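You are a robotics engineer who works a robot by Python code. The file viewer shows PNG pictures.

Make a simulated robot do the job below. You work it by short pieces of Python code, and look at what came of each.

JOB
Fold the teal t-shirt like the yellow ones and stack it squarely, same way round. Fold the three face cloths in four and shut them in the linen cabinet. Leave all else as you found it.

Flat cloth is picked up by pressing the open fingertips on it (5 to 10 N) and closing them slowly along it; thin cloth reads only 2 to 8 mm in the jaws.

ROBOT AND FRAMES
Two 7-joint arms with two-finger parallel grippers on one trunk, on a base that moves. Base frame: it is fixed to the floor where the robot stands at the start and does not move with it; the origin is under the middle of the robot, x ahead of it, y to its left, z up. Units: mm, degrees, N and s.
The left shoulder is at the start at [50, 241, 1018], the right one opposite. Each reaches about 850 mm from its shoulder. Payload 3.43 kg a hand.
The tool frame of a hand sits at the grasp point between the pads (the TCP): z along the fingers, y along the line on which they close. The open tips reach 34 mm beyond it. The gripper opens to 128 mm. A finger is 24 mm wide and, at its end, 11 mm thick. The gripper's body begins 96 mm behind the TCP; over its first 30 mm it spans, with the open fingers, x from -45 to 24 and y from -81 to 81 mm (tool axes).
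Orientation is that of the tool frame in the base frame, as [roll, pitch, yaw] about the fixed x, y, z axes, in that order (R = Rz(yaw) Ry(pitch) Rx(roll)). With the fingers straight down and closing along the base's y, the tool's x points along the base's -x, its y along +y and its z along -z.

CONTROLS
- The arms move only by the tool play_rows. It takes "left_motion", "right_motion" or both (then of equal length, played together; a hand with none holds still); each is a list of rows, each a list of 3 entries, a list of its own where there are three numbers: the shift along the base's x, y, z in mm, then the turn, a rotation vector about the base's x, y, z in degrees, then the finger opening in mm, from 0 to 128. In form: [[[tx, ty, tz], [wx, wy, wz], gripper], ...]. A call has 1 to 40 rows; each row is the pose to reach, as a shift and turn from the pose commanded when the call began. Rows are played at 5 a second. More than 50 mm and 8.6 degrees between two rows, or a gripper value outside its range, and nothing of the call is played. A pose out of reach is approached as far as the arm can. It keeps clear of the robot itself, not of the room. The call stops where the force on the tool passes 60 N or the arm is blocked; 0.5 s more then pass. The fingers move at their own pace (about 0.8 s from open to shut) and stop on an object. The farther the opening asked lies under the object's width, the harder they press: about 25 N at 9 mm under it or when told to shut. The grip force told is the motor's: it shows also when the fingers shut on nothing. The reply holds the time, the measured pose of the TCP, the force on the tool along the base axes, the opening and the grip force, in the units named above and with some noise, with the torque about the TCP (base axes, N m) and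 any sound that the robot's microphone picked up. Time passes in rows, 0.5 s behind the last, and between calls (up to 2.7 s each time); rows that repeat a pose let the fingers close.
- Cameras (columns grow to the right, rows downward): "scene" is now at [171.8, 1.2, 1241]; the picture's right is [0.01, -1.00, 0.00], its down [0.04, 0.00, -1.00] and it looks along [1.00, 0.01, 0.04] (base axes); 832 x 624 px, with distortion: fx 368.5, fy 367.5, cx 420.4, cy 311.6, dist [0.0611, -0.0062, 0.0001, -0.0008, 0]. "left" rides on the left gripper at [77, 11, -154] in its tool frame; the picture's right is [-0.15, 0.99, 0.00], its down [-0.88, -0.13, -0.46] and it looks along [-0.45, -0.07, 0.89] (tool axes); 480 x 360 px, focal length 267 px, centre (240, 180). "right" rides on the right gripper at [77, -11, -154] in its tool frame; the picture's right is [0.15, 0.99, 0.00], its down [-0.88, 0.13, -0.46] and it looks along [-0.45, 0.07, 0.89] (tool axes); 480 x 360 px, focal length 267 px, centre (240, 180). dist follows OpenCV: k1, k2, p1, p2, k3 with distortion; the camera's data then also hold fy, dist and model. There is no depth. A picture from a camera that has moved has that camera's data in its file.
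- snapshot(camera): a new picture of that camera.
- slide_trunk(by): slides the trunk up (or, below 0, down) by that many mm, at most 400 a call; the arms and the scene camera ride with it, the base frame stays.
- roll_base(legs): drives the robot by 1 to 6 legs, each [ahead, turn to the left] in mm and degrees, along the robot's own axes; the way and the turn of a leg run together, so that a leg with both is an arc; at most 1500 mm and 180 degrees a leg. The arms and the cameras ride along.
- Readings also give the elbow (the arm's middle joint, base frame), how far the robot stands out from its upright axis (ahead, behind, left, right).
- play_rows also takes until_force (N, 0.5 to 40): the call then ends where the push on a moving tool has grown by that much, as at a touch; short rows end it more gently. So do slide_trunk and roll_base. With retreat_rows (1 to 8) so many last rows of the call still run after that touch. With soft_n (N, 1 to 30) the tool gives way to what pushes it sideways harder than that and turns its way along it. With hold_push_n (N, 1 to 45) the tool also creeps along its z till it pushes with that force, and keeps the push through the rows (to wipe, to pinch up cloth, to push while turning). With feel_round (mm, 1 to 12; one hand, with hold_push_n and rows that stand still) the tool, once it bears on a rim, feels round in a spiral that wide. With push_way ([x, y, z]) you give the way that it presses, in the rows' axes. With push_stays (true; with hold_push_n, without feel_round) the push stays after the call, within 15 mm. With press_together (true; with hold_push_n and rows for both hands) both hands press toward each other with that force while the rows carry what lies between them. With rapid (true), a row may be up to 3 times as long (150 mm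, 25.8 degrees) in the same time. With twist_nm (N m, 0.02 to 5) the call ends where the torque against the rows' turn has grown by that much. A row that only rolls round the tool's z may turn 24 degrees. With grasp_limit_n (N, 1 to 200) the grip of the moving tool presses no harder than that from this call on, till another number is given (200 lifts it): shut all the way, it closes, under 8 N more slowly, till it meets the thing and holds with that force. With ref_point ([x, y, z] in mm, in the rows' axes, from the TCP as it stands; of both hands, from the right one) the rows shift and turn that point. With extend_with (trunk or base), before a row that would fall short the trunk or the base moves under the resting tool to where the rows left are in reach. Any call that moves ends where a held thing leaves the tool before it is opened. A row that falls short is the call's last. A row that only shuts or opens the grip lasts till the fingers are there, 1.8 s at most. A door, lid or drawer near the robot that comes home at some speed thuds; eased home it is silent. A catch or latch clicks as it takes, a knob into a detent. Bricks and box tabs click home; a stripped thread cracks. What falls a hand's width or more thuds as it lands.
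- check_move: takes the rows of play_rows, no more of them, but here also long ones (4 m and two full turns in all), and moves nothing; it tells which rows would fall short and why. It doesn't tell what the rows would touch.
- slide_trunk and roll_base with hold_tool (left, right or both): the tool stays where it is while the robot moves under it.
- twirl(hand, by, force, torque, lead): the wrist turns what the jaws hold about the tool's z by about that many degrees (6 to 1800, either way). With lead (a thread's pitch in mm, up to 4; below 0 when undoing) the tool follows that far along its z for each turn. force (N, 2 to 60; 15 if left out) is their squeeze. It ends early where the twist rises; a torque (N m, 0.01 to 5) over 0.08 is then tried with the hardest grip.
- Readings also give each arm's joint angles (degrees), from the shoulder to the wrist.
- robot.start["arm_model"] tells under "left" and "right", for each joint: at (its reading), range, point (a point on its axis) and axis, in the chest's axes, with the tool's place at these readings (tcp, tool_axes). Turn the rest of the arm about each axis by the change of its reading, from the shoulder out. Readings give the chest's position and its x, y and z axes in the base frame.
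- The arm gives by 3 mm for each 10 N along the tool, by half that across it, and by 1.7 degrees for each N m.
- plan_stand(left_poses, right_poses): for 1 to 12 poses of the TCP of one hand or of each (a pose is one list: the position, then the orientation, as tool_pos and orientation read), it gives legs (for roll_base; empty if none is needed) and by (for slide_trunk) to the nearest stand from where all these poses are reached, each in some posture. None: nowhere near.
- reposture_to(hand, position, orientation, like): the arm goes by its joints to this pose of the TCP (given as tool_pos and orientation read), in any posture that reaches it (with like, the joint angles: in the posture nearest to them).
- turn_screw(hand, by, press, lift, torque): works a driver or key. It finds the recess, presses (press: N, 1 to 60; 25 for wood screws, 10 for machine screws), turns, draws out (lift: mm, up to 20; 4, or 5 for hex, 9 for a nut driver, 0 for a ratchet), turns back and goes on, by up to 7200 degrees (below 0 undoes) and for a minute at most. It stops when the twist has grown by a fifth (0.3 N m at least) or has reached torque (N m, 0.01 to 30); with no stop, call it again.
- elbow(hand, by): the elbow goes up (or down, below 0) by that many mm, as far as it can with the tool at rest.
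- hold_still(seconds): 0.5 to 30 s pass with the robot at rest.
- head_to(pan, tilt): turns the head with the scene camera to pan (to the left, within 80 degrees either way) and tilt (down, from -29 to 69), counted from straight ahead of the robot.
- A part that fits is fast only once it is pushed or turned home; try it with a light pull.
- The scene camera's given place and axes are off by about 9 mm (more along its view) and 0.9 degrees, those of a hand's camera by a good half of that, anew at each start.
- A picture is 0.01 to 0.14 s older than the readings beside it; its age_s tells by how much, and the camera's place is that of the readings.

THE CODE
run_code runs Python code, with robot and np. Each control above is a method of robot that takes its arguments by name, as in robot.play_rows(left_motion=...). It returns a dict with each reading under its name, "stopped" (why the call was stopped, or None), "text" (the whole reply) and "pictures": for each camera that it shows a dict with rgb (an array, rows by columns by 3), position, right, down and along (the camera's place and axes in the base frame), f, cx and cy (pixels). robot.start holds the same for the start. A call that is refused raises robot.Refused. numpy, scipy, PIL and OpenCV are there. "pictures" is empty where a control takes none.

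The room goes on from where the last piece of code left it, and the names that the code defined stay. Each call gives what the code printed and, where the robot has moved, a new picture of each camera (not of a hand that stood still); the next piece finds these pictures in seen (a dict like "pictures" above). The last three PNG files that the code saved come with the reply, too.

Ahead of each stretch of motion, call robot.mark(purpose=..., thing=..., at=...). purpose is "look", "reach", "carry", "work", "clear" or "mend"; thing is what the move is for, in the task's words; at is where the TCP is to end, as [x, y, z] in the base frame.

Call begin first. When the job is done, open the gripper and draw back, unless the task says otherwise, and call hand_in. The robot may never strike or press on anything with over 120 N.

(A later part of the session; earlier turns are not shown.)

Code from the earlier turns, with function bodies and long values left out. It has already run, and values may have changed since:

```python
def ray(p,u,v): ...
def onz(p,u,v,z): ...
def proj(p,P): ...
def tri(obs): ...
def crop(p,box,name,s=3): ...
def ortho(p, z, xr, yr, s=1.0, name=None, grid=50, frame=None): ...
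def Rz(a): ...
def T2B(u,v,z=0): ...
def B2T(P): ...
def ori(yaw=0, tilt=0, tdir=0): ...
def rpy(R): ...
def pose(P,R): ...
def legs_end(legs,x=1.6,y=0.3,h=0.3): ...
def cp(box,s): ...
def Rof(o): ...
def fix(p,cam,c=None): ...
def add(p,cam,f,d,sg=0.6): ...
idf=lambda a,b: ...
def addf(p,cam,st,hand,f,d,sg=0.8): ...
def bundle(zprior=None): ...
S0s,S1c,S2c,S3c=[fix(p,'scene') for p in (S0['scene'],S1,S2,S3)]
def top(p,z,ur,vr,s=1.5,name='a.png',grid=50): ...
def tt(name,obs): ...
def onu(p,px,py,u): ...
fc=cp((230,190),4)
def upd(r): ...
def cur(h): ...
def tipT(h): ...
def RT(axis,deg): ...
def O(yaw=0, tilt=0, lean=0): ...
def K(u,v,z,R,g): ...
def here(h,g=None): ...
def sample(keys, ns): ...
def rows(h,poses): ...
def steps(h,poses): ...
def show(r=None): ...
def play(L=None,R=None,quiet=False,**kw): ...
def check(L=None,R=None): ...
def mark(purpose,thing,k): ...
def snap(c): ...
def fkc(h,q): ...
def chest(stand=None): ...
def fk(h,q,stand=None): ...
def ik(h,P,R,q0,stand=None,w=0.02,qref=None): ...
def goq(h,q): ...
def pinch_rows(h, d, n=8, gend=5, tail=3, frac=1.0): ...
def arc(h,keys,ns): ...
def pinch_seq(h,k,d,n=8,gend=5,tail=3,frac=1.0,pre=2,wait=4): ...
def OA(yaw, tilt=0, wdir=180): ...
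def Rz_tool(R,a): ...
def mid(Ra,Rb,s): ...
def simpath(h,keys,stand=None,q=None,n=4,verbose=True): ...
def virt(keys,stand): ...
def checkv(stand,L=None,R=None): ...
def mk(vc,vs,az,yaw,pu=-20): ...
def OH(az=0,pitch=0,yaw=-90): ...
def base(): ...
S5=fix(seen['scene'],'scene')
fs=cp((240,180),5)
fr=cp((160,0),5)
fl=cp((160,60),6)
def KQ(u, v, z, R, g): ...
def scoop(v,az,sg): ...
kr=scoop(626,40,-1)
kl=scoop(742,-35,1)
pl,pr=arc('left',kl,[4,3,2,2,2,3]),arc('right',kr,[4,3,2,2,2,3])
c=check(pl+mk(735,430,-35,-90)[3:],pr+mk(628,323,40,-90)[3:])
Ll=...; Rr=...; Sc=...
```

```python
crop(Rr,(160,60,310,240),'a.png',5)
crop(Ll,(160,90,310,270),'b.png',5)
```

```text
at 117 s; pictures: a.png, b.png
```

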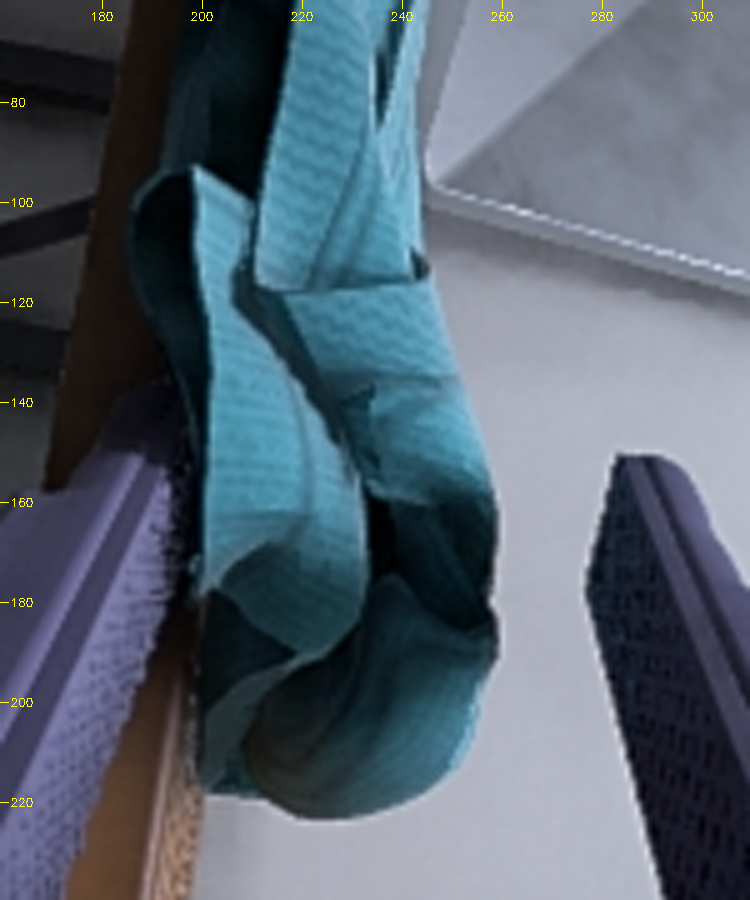

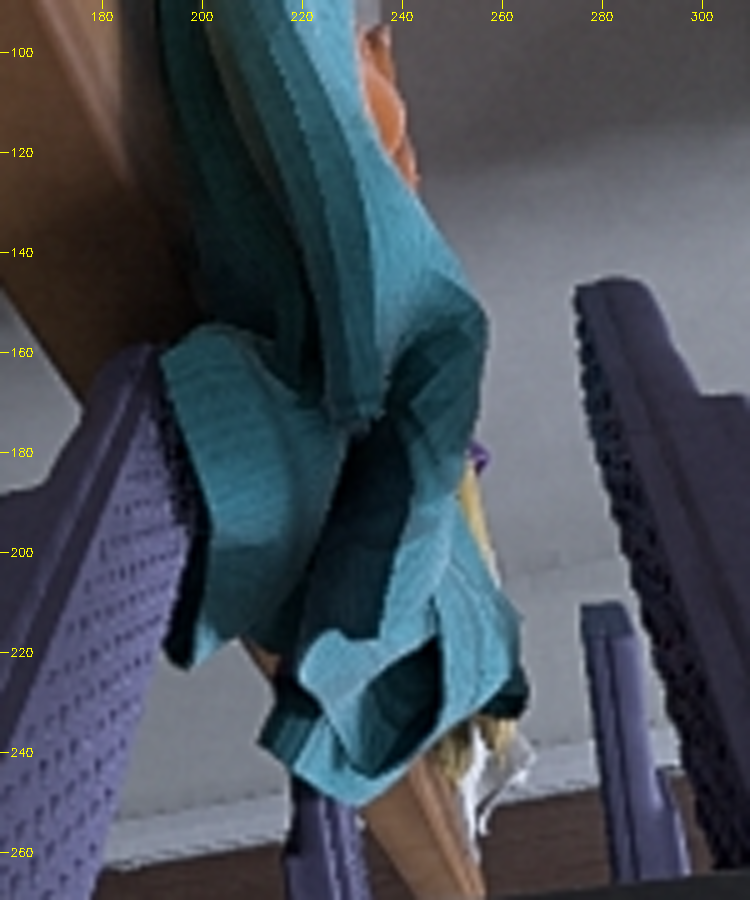

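```python
def shut(v,az): return [KQ(-16,v,779,OH(az,3),40),KQ(-17,v,779,OH(az,4),24),KQ(-26,v,780,OH(az,4),12),(KQ(-29,v,780,OH(az,4),7)[0],OH(az,4),0),(KQ(-29,v,780,OH(az,4),7)[0],OH(az,4),0)]
pl,pr=arc('left',shut(742,-35),[2,2,3,1,2]),arc('right',shut(626,40),[2,2,3,1,2])
mark('reach','folded teal t-shirt',pr[-1])
play(L=pl,R=pr)
Sc=snap('scene');Rr=snap('right');Ll=snap('left')
crop(Sc,(240,180,480,360),'a.png',5)
crop(Rr,(170,60,320,240),'b.png',5)
crop(Ll,(160,90,310,270),'c.png',5)
```

```text
t 119.5 stopped None base [-569.  560.] -0.8 chest z 1019.1
left tip [-28.9 741.8 782.8] z [ 0.82 -0.57 -0.06] y [ 0.07 -0.    1.  ] open 9.8 grip 22.8 F [2.7 4.2 1.2] elb [-400. 1088.  976.] q [73.5, 70.2, -116.8, 115.7, 99.9, 36.5, -117.6]
right tip [-29.1 626.4 783.7] z [ 0.76  0.64 -0.05] y [0.07 0.   1.  ] open 10.0 grip 23.3 F [1.  0.6 1.6] elb [-489.  318.  710.] q [2.8, 2.2, -27.7, 109.3, -148.9, 26.3, -113.4]
left joints allow a turn about the tool's z of: [50.0, -290.0]
right joints allow a turn about the tool's z of: [0.0, -80.0]
at 120 s; pictures: scene, right, left, a.png, b.png, c.png
```

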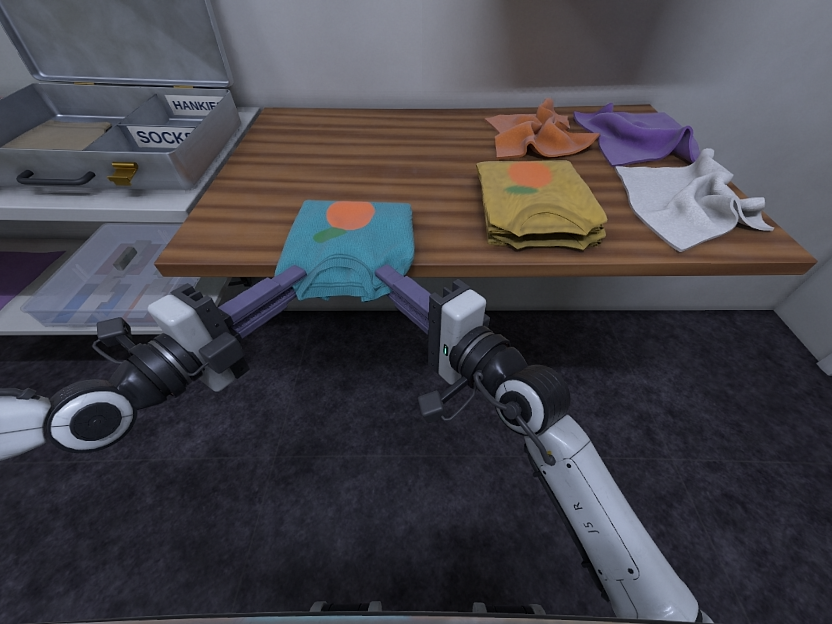

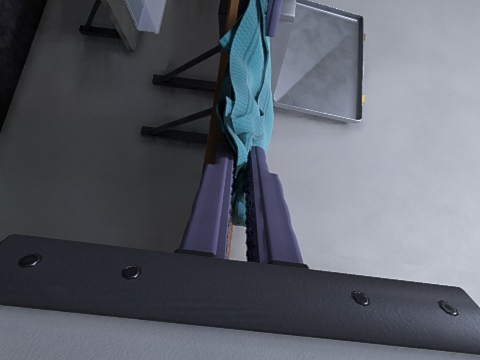

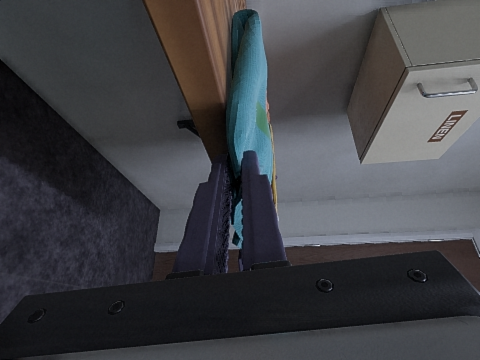

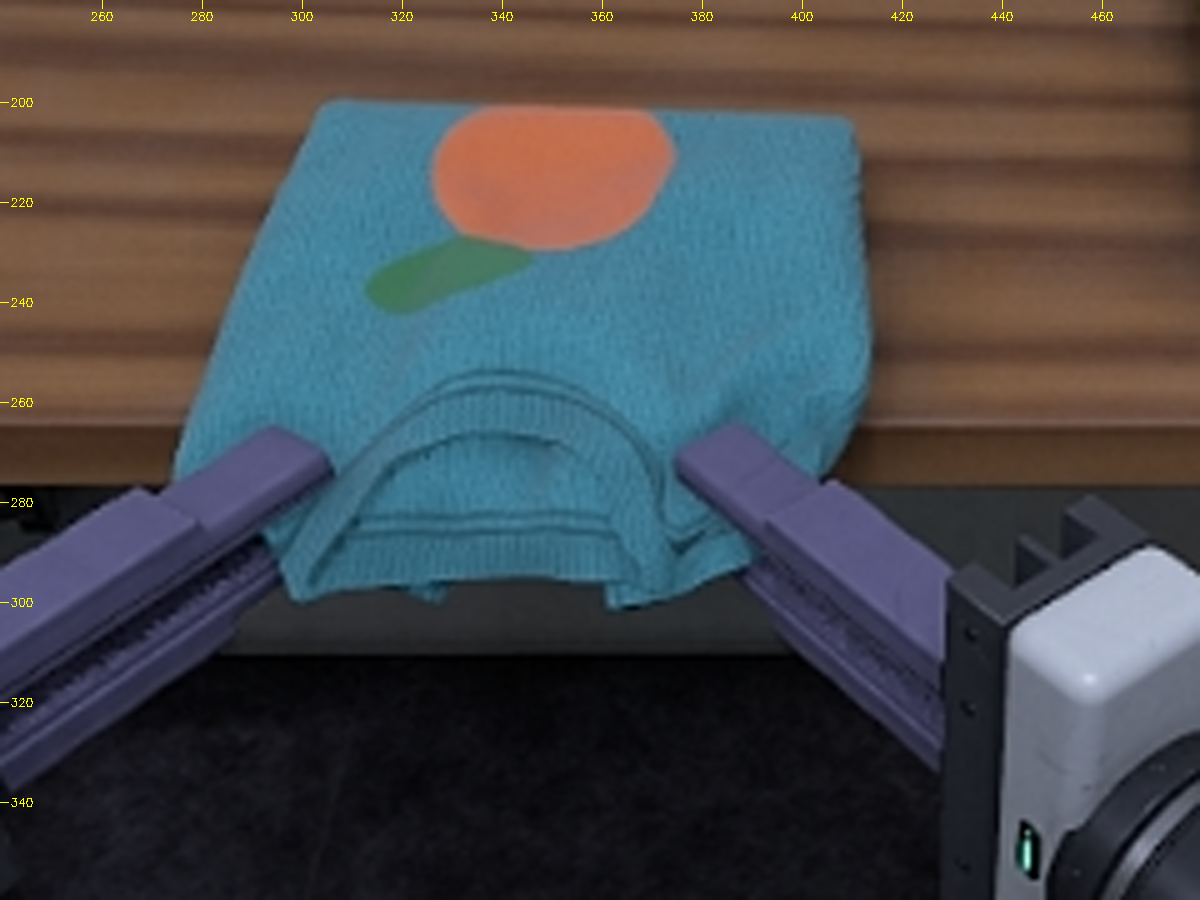

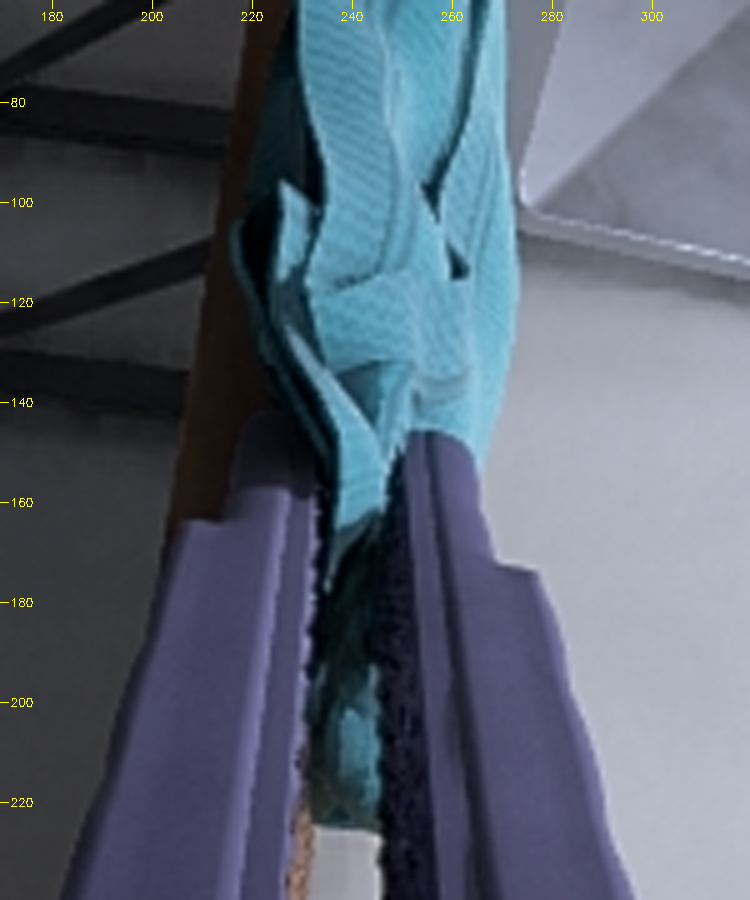

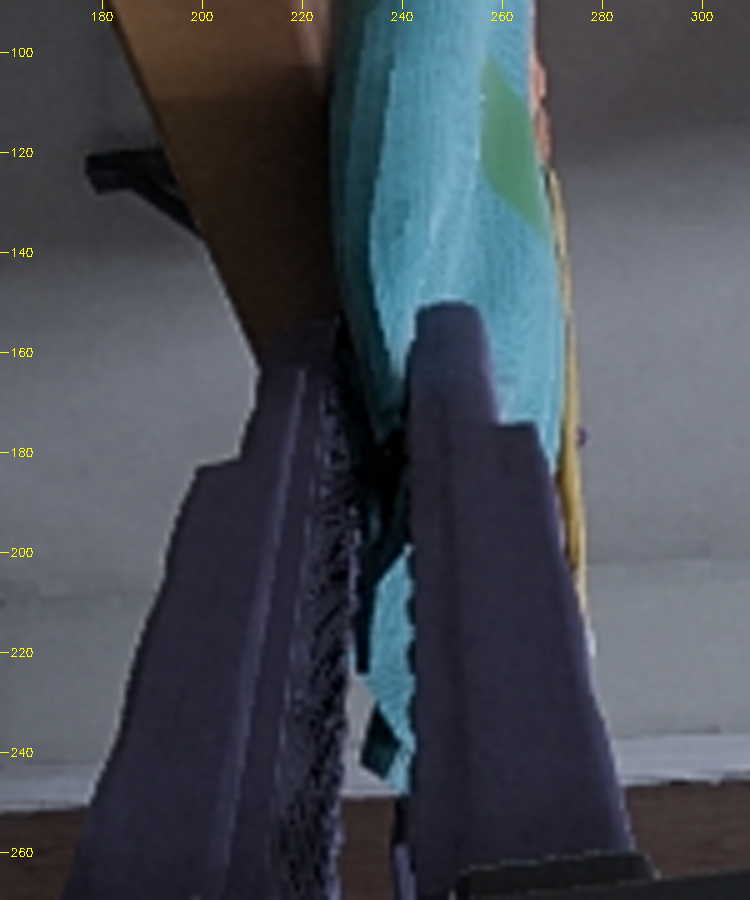

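```python
def both(u,dv,z,p,g=0): return K(u,741.8+dv,z,OH(-35,p),g),K(u,626.4+dv,z,OH(40,p),g)
ks=[both(-15,0,850,12),both(30,0,940,22),both(85,-25,1012,30),both(160,-200,1022,30),both(208,-306,1018,30)]
down=[both(205,-306,985,30),both(160,-306,935,27),both(105,-306,875,18),both(71,-306,838,8)]
pl,pr=arc('left',[k[0] for k in ks],[3,4,4,6,5]),arc('right',[k[1] for k in ks],[3,4,4,6,5]); print(steps('left',pl),steps('right',pr))
c=check(pl+[k[0] for k in down],pr+[k[1] for k in down])
if 'short' not in c['text']:
    mark('carry','folded teal t-shirt onto the stack',ks[-1][1])
    play(L=pl,R=pr)
```

```text
(np.float64(37.63572139245135), np.float64(2.5860179541421884)) (np.float64(37.635721392451465), np.float64(2.745538499557177))
every row is in reach
t 126.7 stopped None base [-569.  560.] -0.8 chest z 1018.1
left tip [ 208.6  435.3 1018.1] z [ 0.71 -0.58 -0.4 ] y [0.49 0.   0.87] open 9.4 grip 21.4 F [-0.   2.7  0.2] elb [-213.  745. 1006.] q [84.9, -7.9, -40.3, 41.6, 48.0, -49.9, -74.5]
right tip [ 208.1  320.9 1017.8] z [ 0.66  0.64 -0.39] y [0.5  0.   0.86] open 9.8 grip 22.5 F [-0.3  2.3 -0.3] elb [-230.  220.  988.] q [80.2, 18.6, -2.7, 39.9, -119.4, 77.7, -118.7]
left joints allow a turn about the tool's z of: [100.0, -150.0]
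right joints allow a turn about the tool's z of: [300.0, -50.0]
at 127 s; pictures: scene, right, left
```

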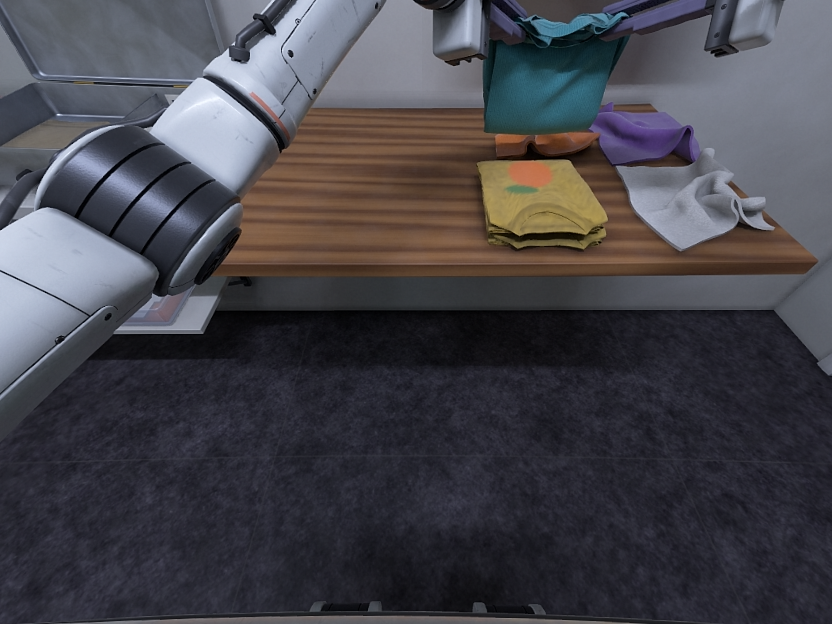

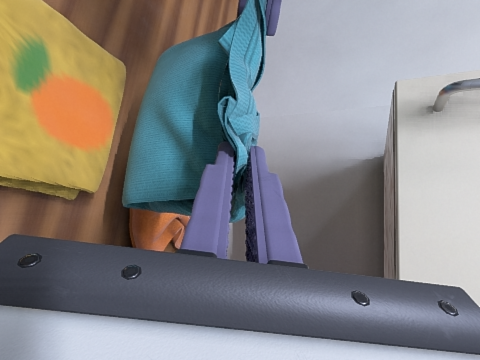

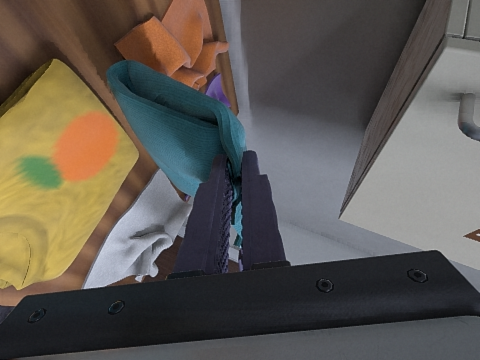

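```python
Sc=snap('scene');Rr=snap('right');Ll=snap('left')
a=tt('lowL',[(Sc,485,131),(Rr,161,56),(Ll,109,70)])
b=tt('lowR',[(Sc,589,130),(Rr,124,205)])
tt('yel farL',[(Sc,477,162),(Rr,124,64),(Ll,55,60)]);tt('yel farR',[(Sc,569,161),(Rr,97,191),(Ll,138,154)])
```

```text
lowL [242.1 460.7 875.4] [9.4, 6.6, 6.5]
lowR [237.1 281.8 870.2] [4.2, 4.2]
yel farL [238.8 464.  817.4] [3.5, 2.6, 3.3]
yel farR [243.3 295.8 815.8] [5.5, 4.2, 3.7]
at 128 s; pictures: none, as the robot has not moved
```

```python
down=[both(200,-303,966,30),both(165,-303,942,28),both(118,-304,902,22),both(84,-304,862,14),both(71,-305,840,8)]
pl,pr=arc('left',[k[0] for k in down],[4,3,3,3,3]),arc('right',[k[1] for k in down],[4,3,3,3,3]); print(steps('left',pl),steps('right',pr))
c=check(pl,pr)
if 'short' not in c['text']:
    mark('carry','folded teal t-shirt onto the stack',down[-1][1])
    play(L=pl,R=pr)
    Sc=snap('scene');Rr=snap('right');Ll=snap('left')
    top(Sc,835,(-20,320),(220,540),2.5,'a.png',20)
```

```text
(np.float64(22.75604234831704), np.float64(2.6666666666666714)) (np.float64(22.698447146750294), np.float64(2.666666666666677))
every row is in reach
t 131.5 stopped None base [-569.  560.] -0.8 chest z 1018.9
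left tip [ 70.9 437.4 839.6] z [ 0.81 -0.57 -0.12] y [0.14 0.   0.99] open 9.3 grip 21.9 F [1.7 3.8 2.2] elb [-319.  822.  780.] q [37.3, 6.7, -50.0, 92.6, -3.9, -33.9, -49.8]
right tip [ 70.6 320.8 839.9] z [ 0.76  0.64 -0.11] y [0.14 0.   0.99] open 9.8 grip 22.8 F [1.1 1.2 0. ] elb [-393.  238.  749.] q [21.9, 14.2, 17.3, 92.3, -104.3, 66.3, -141.2]
left joints allow a turn about the tool's z of: [240.0, -70.0]
right joints allow a turn about the tool's z of: [310.0, -30.0]
at 131 s; pictures: scene, right, left, a.png
```

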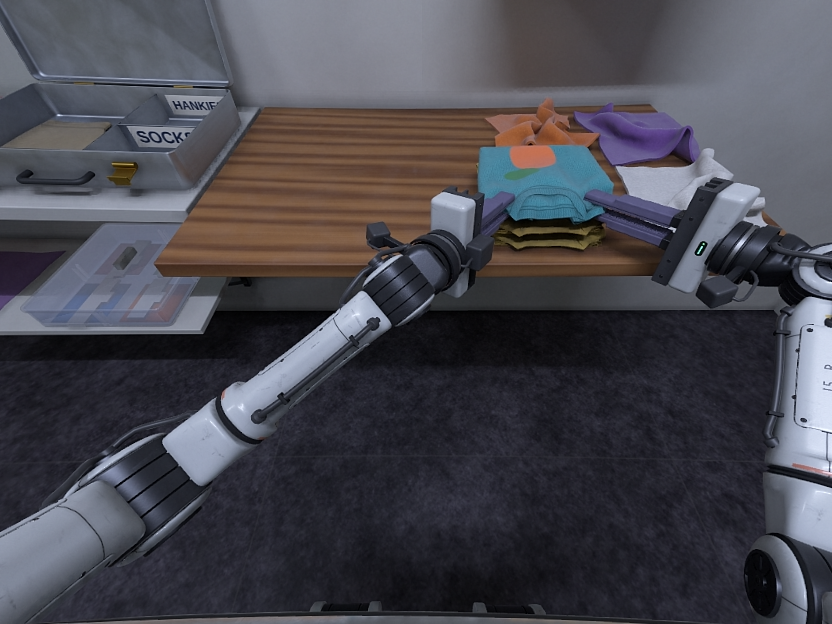

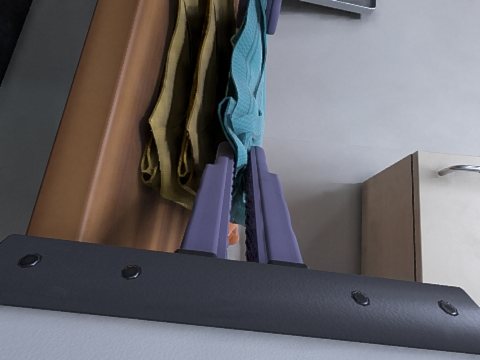

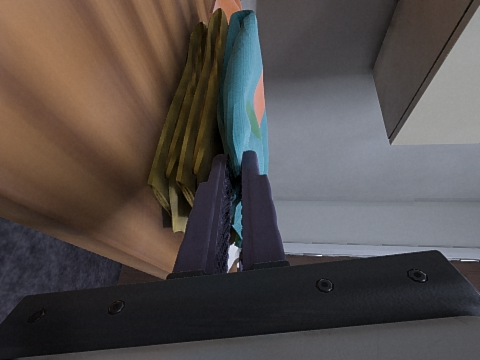

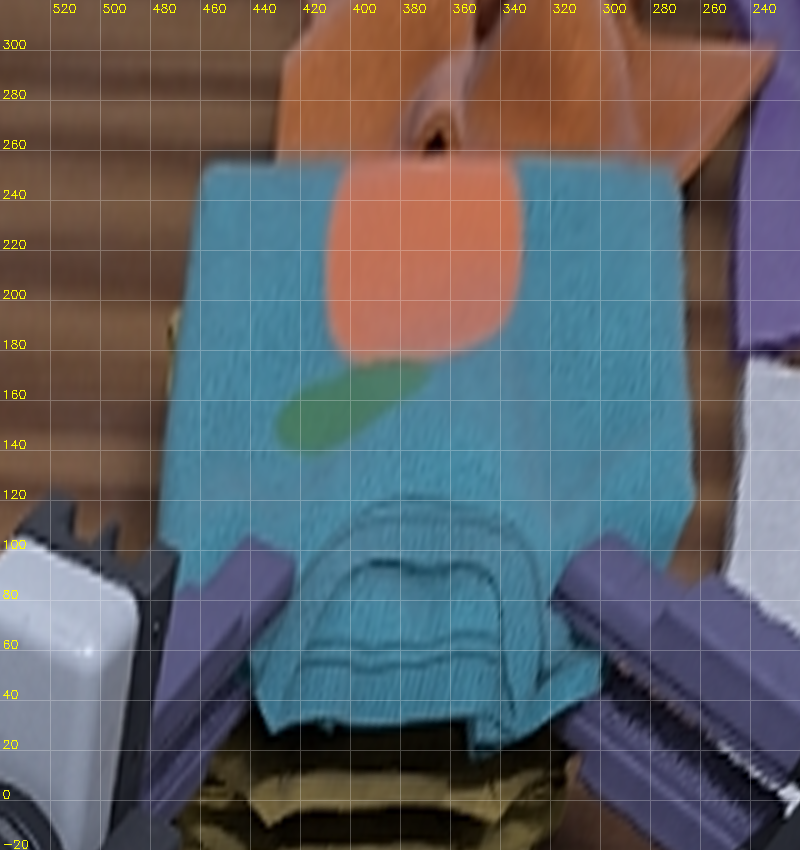

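```python
crop(Sc,(450,125,650,265),'a.png',6)
crop(Ll,(130,0,290,250),'b.png',4)
for z in (830,840,845): print(z,B2T(onz(Sc,480,147,z)),B2T(onz(Sc,588,146,z)),B2T(onz(Sc,613,185,z)))
tt('farL',[(Sc,480,147),(Ll,248,11)])
print(proj(Ll,[T2B(240,464,815),T2B(240,464,780),T2B(50,464,815),T2B(40,464,780)]))
```

```text
830 [264.047 456.659 830.   ] [259.743 259.823 830.   ] [125.152 259.237 830.   ]
840 [242.679 460.121 840.   ] [238.509 269.399 840.   ] [108.099 268.832 840.   ]
845 [231.996 461.852 845.   ] [227.892 274.187 845.   ] [ 99.572 273.629 845.   ]
farL [230.7 461.7 845.2] [0.5, 0.5]
[[217.866   5.172]
 [183.46    8.317]
 [190.223 175.811]
 [136.408 189.547]]
at 131 s; pictures: a.png, b.png
```

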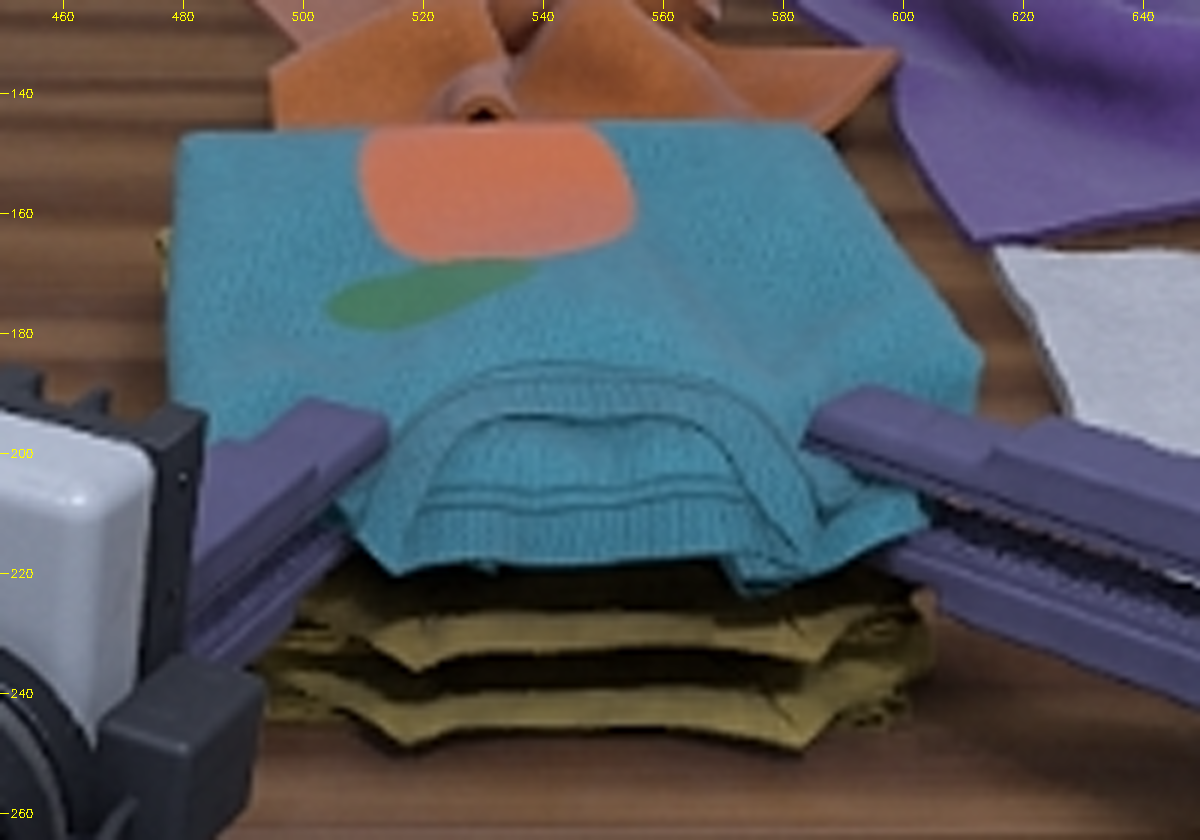

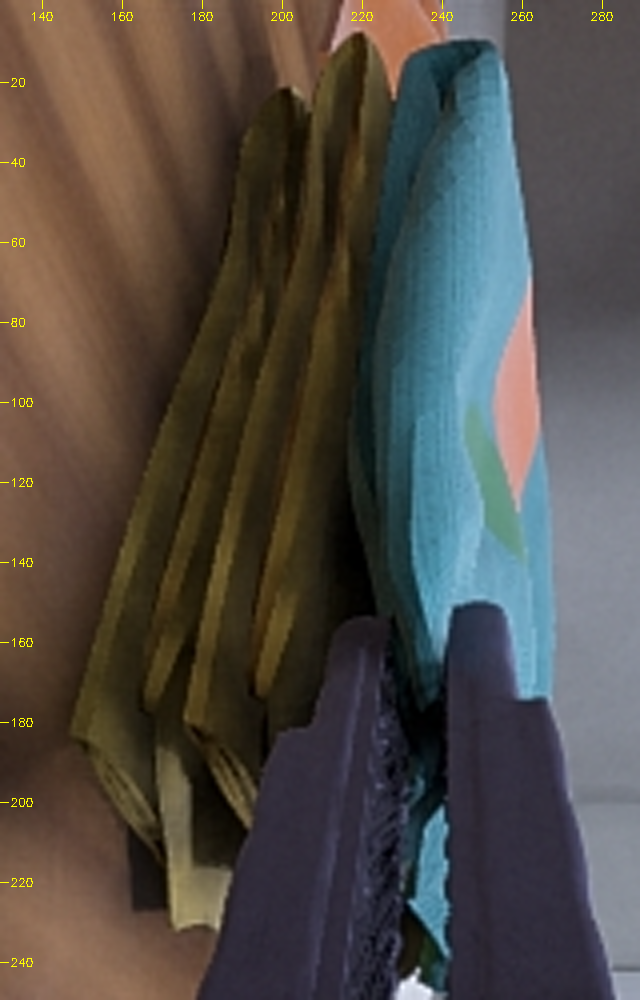

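```python
def rel(v,az,sg): return [KQ(70,v,833,OH(az,8),24),KQ(45,v+sg*14,830,OH(az,10),28),KQ(5,v+sg*40,832,OH(az,12),30),K(-50,v+sg*70,870,OH(az,25),36)]
pl,pr=arc('left',rel(438,-35,1),[3,4,3,3]),arc('right',rel(322,40,-1),[3,4,3,3]); print(steps('left',pl),steps('right',pr))
c=check(pl,pr)
if 'short' not in c['text']:
    mark('clear','teal t-shirt on the stack',pr[-1])
    play(L=pl,R=pr)
    Sc=snap('scene');Rr=snap('right');Ll=snap('left')
    crop(Sc,(450,125,650,265),'a.png',6)
    top(Sc,838,(-20,320),(220,540),2.5,'b.png',20)
```

```text
(np.float64(26.44541402876823), np.float64(4.333333333333335)) (np.float64(26.42586406733705), np.float64(4.333333333333339))
every row is in reach
t 134.6 stopped None base [-569.  560.] -0.8 chest z 1019.3
left tip [-50.6 508.5 870.8] z [ 0.74 -0.57 -0.35] y [ 0.42 -0.    0.91] open 36.3 grip 0.0 F [ 1.7  3.4 -1.2] elb [-336.  886.  781.] q [34.4, 18.4, -45.4, 127.5, 14.6, -68.7, -47.1]
right tip [-50.4 252.4 870.5] z [ 0.69  0.64 -0.32] y [ 0.42 -0.    0.91] open 35.9 grip 0.1 F [ 1.3  1.5 -1.1] elb [-449.  165.  761.] q [12.5, 28.2, 29.9, 111.0, -98.0, 85.2, -113.1]
left joints allow a turn about the tool's z of: [250.0, -70.0]
right joints allow a turn about the tool's z of: [290.0, -60.0]
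at 135 s; pictures: scene, right, left, a.png, b.png
```

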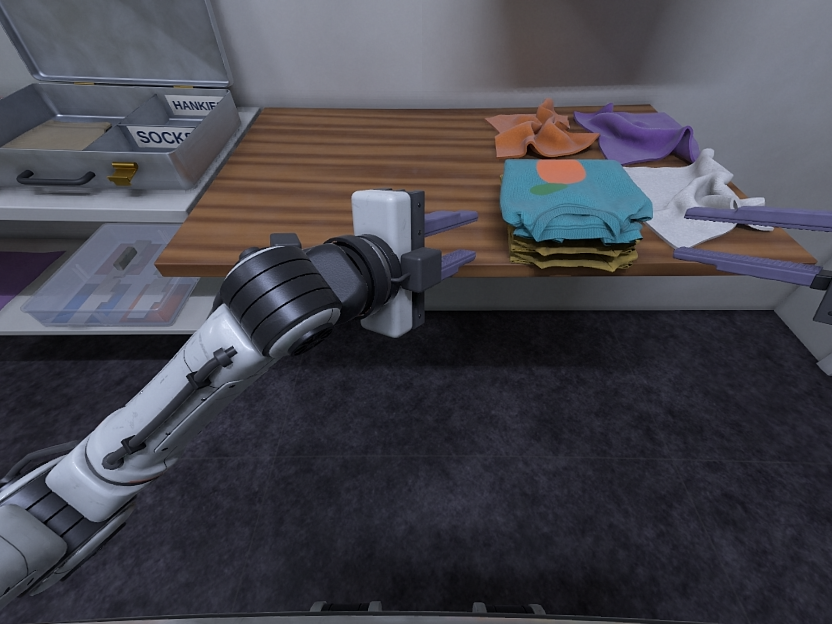

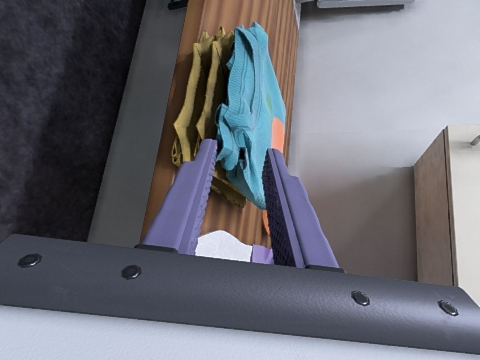

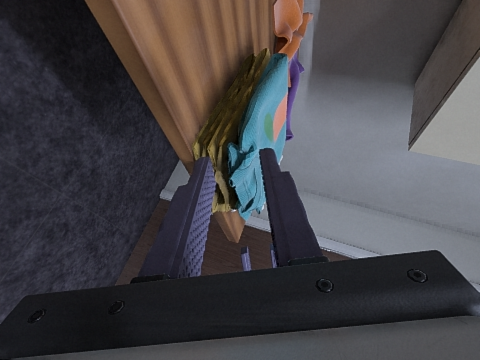

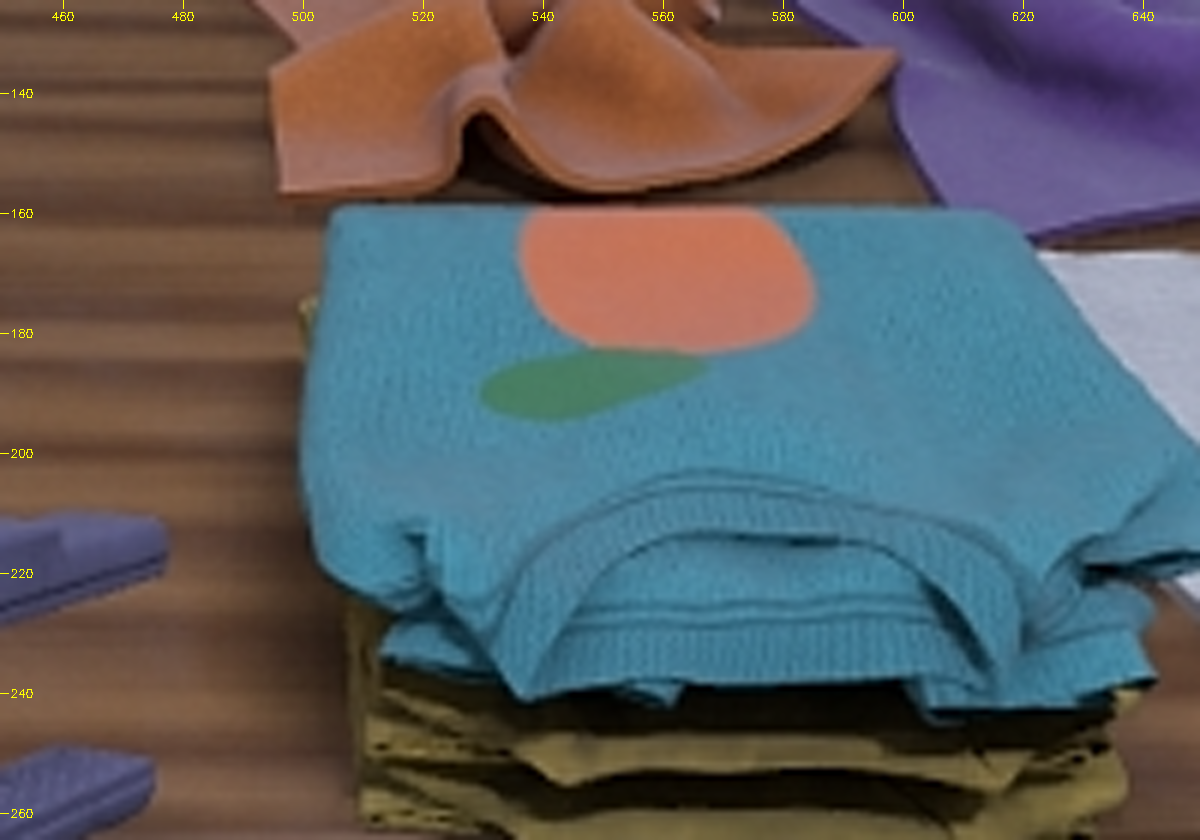

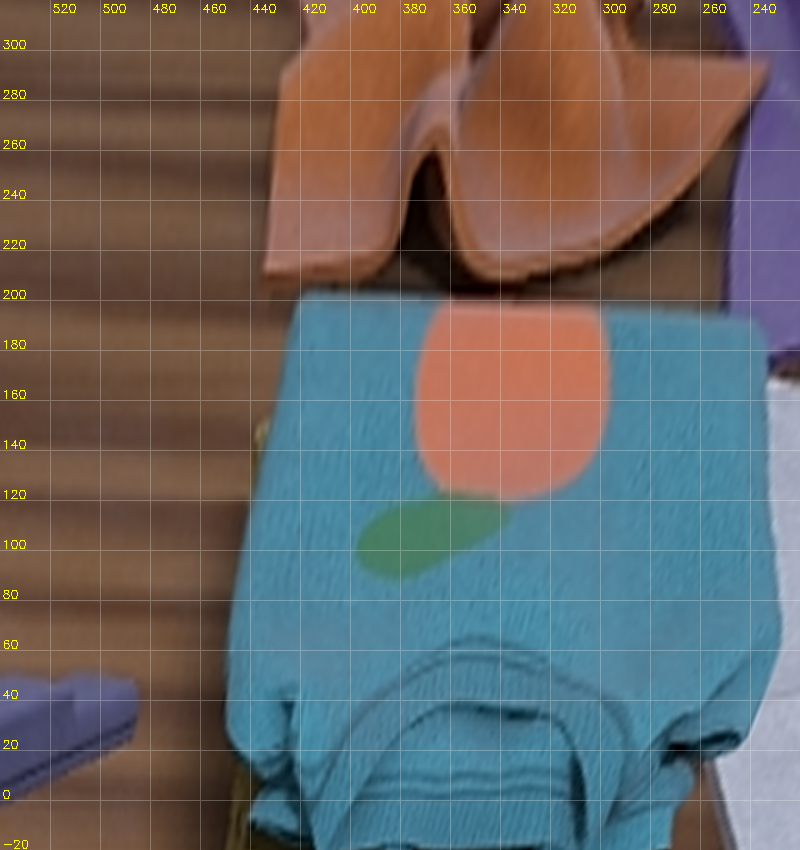

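```python
crop(Sc,(480,195,680,285),'a.png',7)
crop(Rr,(150,10,300,220),'b.png',5)
crop(Ll,(170,40,310,230),'c.png',5)
crop(S5,(460,180,660,270),'old.png',7)
```

```text
at 135 s; pictures: b.png, c.png, old.png
```

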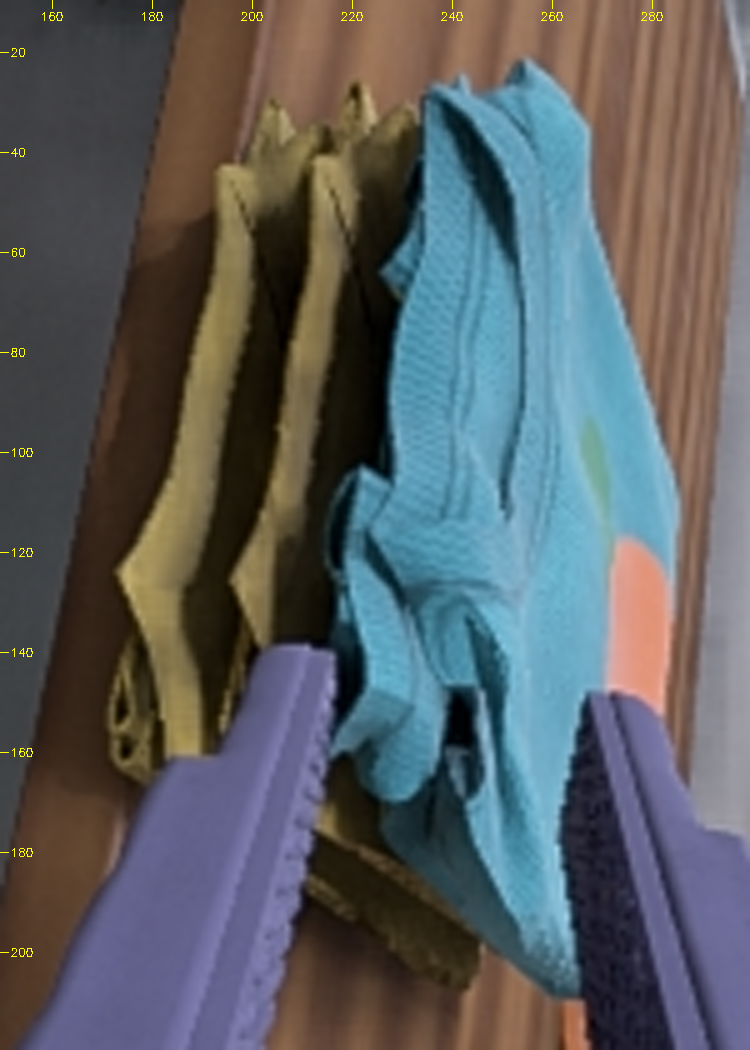

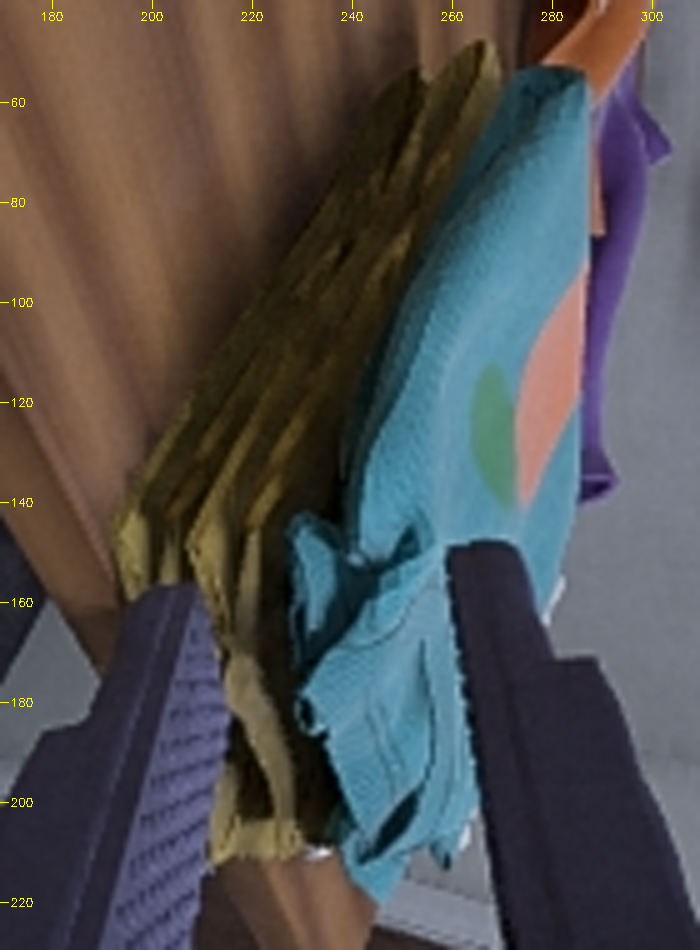

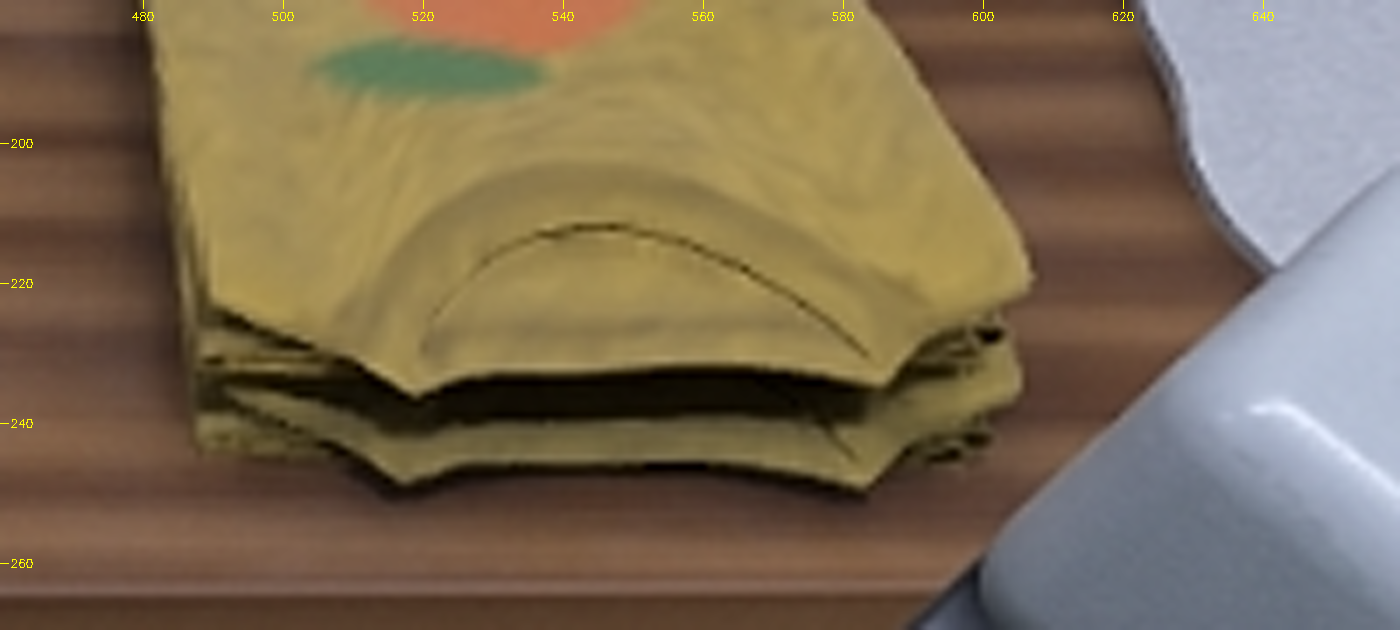

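View /workdir/runs/start0/a.png

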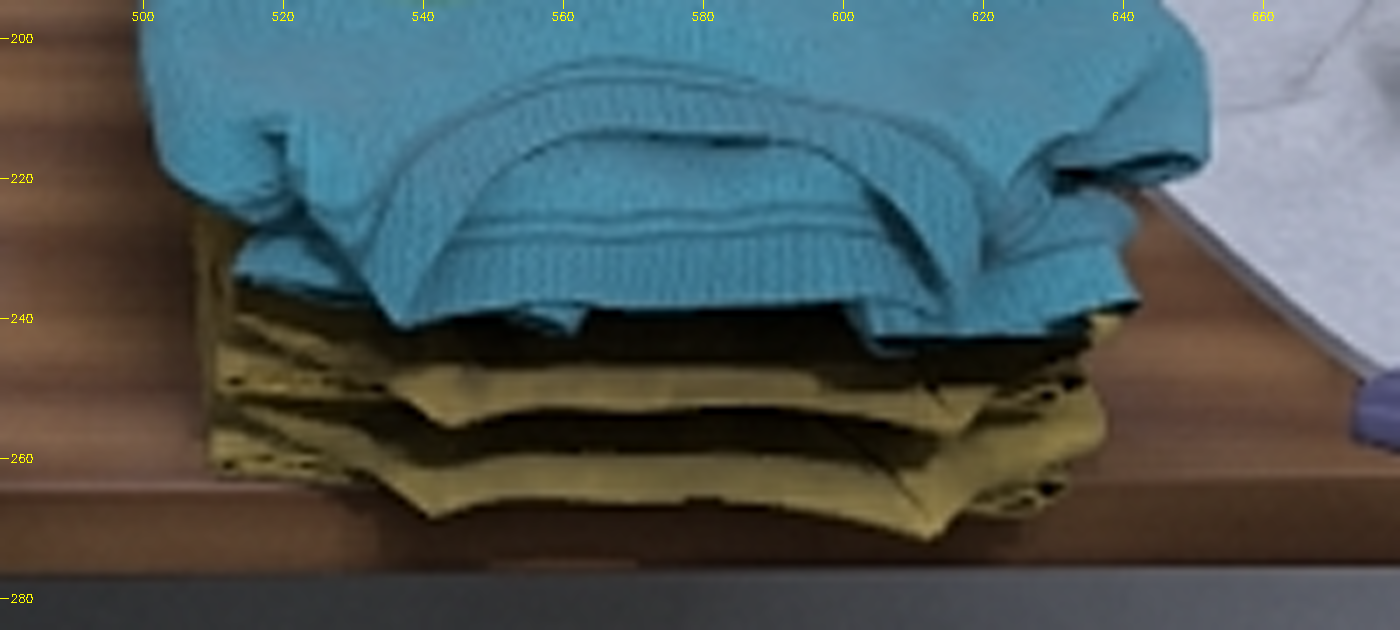

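```python
fo=cp((460,180),7);fn=cp((480,195),7)
old=[B2T(onz(S5,*fo(*p),z)) for p,z in (((415,398),808),((882,388),808.5),((405,486),789),((865,492),788))]
new=[B2T(onz(Sc,*fn(*p),z)) for p,z in (((450,427),808),((948,432),808.5),((432,518),789),((930,541),788))]
for a,b in zip(old,new): print(a.round(1),b.round(1),(b-a).round(1))
YOLD=old
fr=cp((150,10),5)
tt('lowR',[(Sc,*fn(930,541)),(Rr,*fr(116,573))]);tt('lowL',[(Sc,*fn(432,518)),(Rr,*fr(218,166))])
tt('teal collar L',[(Sc,*fn(402,330)),(Rr,*fr(428,88))]);tt('teal collar R',[(Sc,*fn(950,318)),(Rr,*fr(368,532))])
tt('teal hem R',[(Sc,*fn(1138,303)),(Rr,*fr(333,755))]);tt('teal horn R',[(Sc,*fn(1207,160)),(Rr,*fr(470,800))])
```

```text
[ 25.1 421.5 808. ] [-18.8 393.7 808. ] [-43.9 -27.8   0. ]
[ 25.8 323.5 808.5] [-22.7 297.  808.5] [-48.6 -26.5   0. ]
[ 19.1 420.9 789. ] [-25.1 394.  789. ] [-44.2 -26.9   0. ]
[ 16.6 322.9 788. ] [-32.4 295.8 788. ] [-49.  -27.1   0. ]
lowR [-31.  295.3 788.7] [1.4, 1.4]
lowL [-23.3 393.5 789.3] [1.4, 1.4]
teal collar L [-18.  408.9 833.6] [1.3, 1.3]
teal collar R [-20.2 306.3 835.9] [0.8, 0.8]
teal hem R [-10.3 265.4 830.6] [0.4, 0.4]
teal horn R [  0.4 260.  855.4] [0.1, 0.1]
at 135 s; pictures: none, as the robot has not moved
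```

```python
Rp=OH(35,8)
pr=arc('right',[K(-62,243,820,OH(38,14),0),K(-48,254,799,Rp,0),K(7,290,799,Rp,0)],[4,2,10]); print(steps('right',pr))
c=check(R=pr+[K(35,308,799,Rp,0)])
if 'short' not in c['text']:
    mark('mend','yellow stack, back to its place',pr[-1])
    play(R=pr)
    Sc=snap('scene');Rr=snap('right');Ll=snap('left')
    crop(Sc,(470,135,670,285),'a.png',7)
```

```text
(np.float64(17.268132423827026), np.float64(3.3537953668348446))
every row is in reach
t 138.1 stopped None base [-569.  560.] -0.8 chest z 1019.0
left tip [-50.5 508.1 870.7] z [ 0.74 -0.57 -0.35] y [ 0.42 -0.    0.91] open 36.3 grip 0.1 F [ 1.8  2.7 -0.9] elb [-335.  885.  781.] q [34.5, 18.3, -45.4, 127.4, 14.6, -68.7, -47.1]
right tip [  7.5 289.9 799. ] z [ 0.81  0.57 -0.12] y [0.14 0.   0.99] open 0.0 grip 19.6 F [-1.2 -1.6  0.5] elb [-461.  261.  720.] q [8.3, 9.3, 26.8, 103.7, -104.4, 67.9, -144.6]
right joints allow a turn about the tool's z of: [300.0, -30.0]
at 138 s; pictures: scene, right, a.png
```

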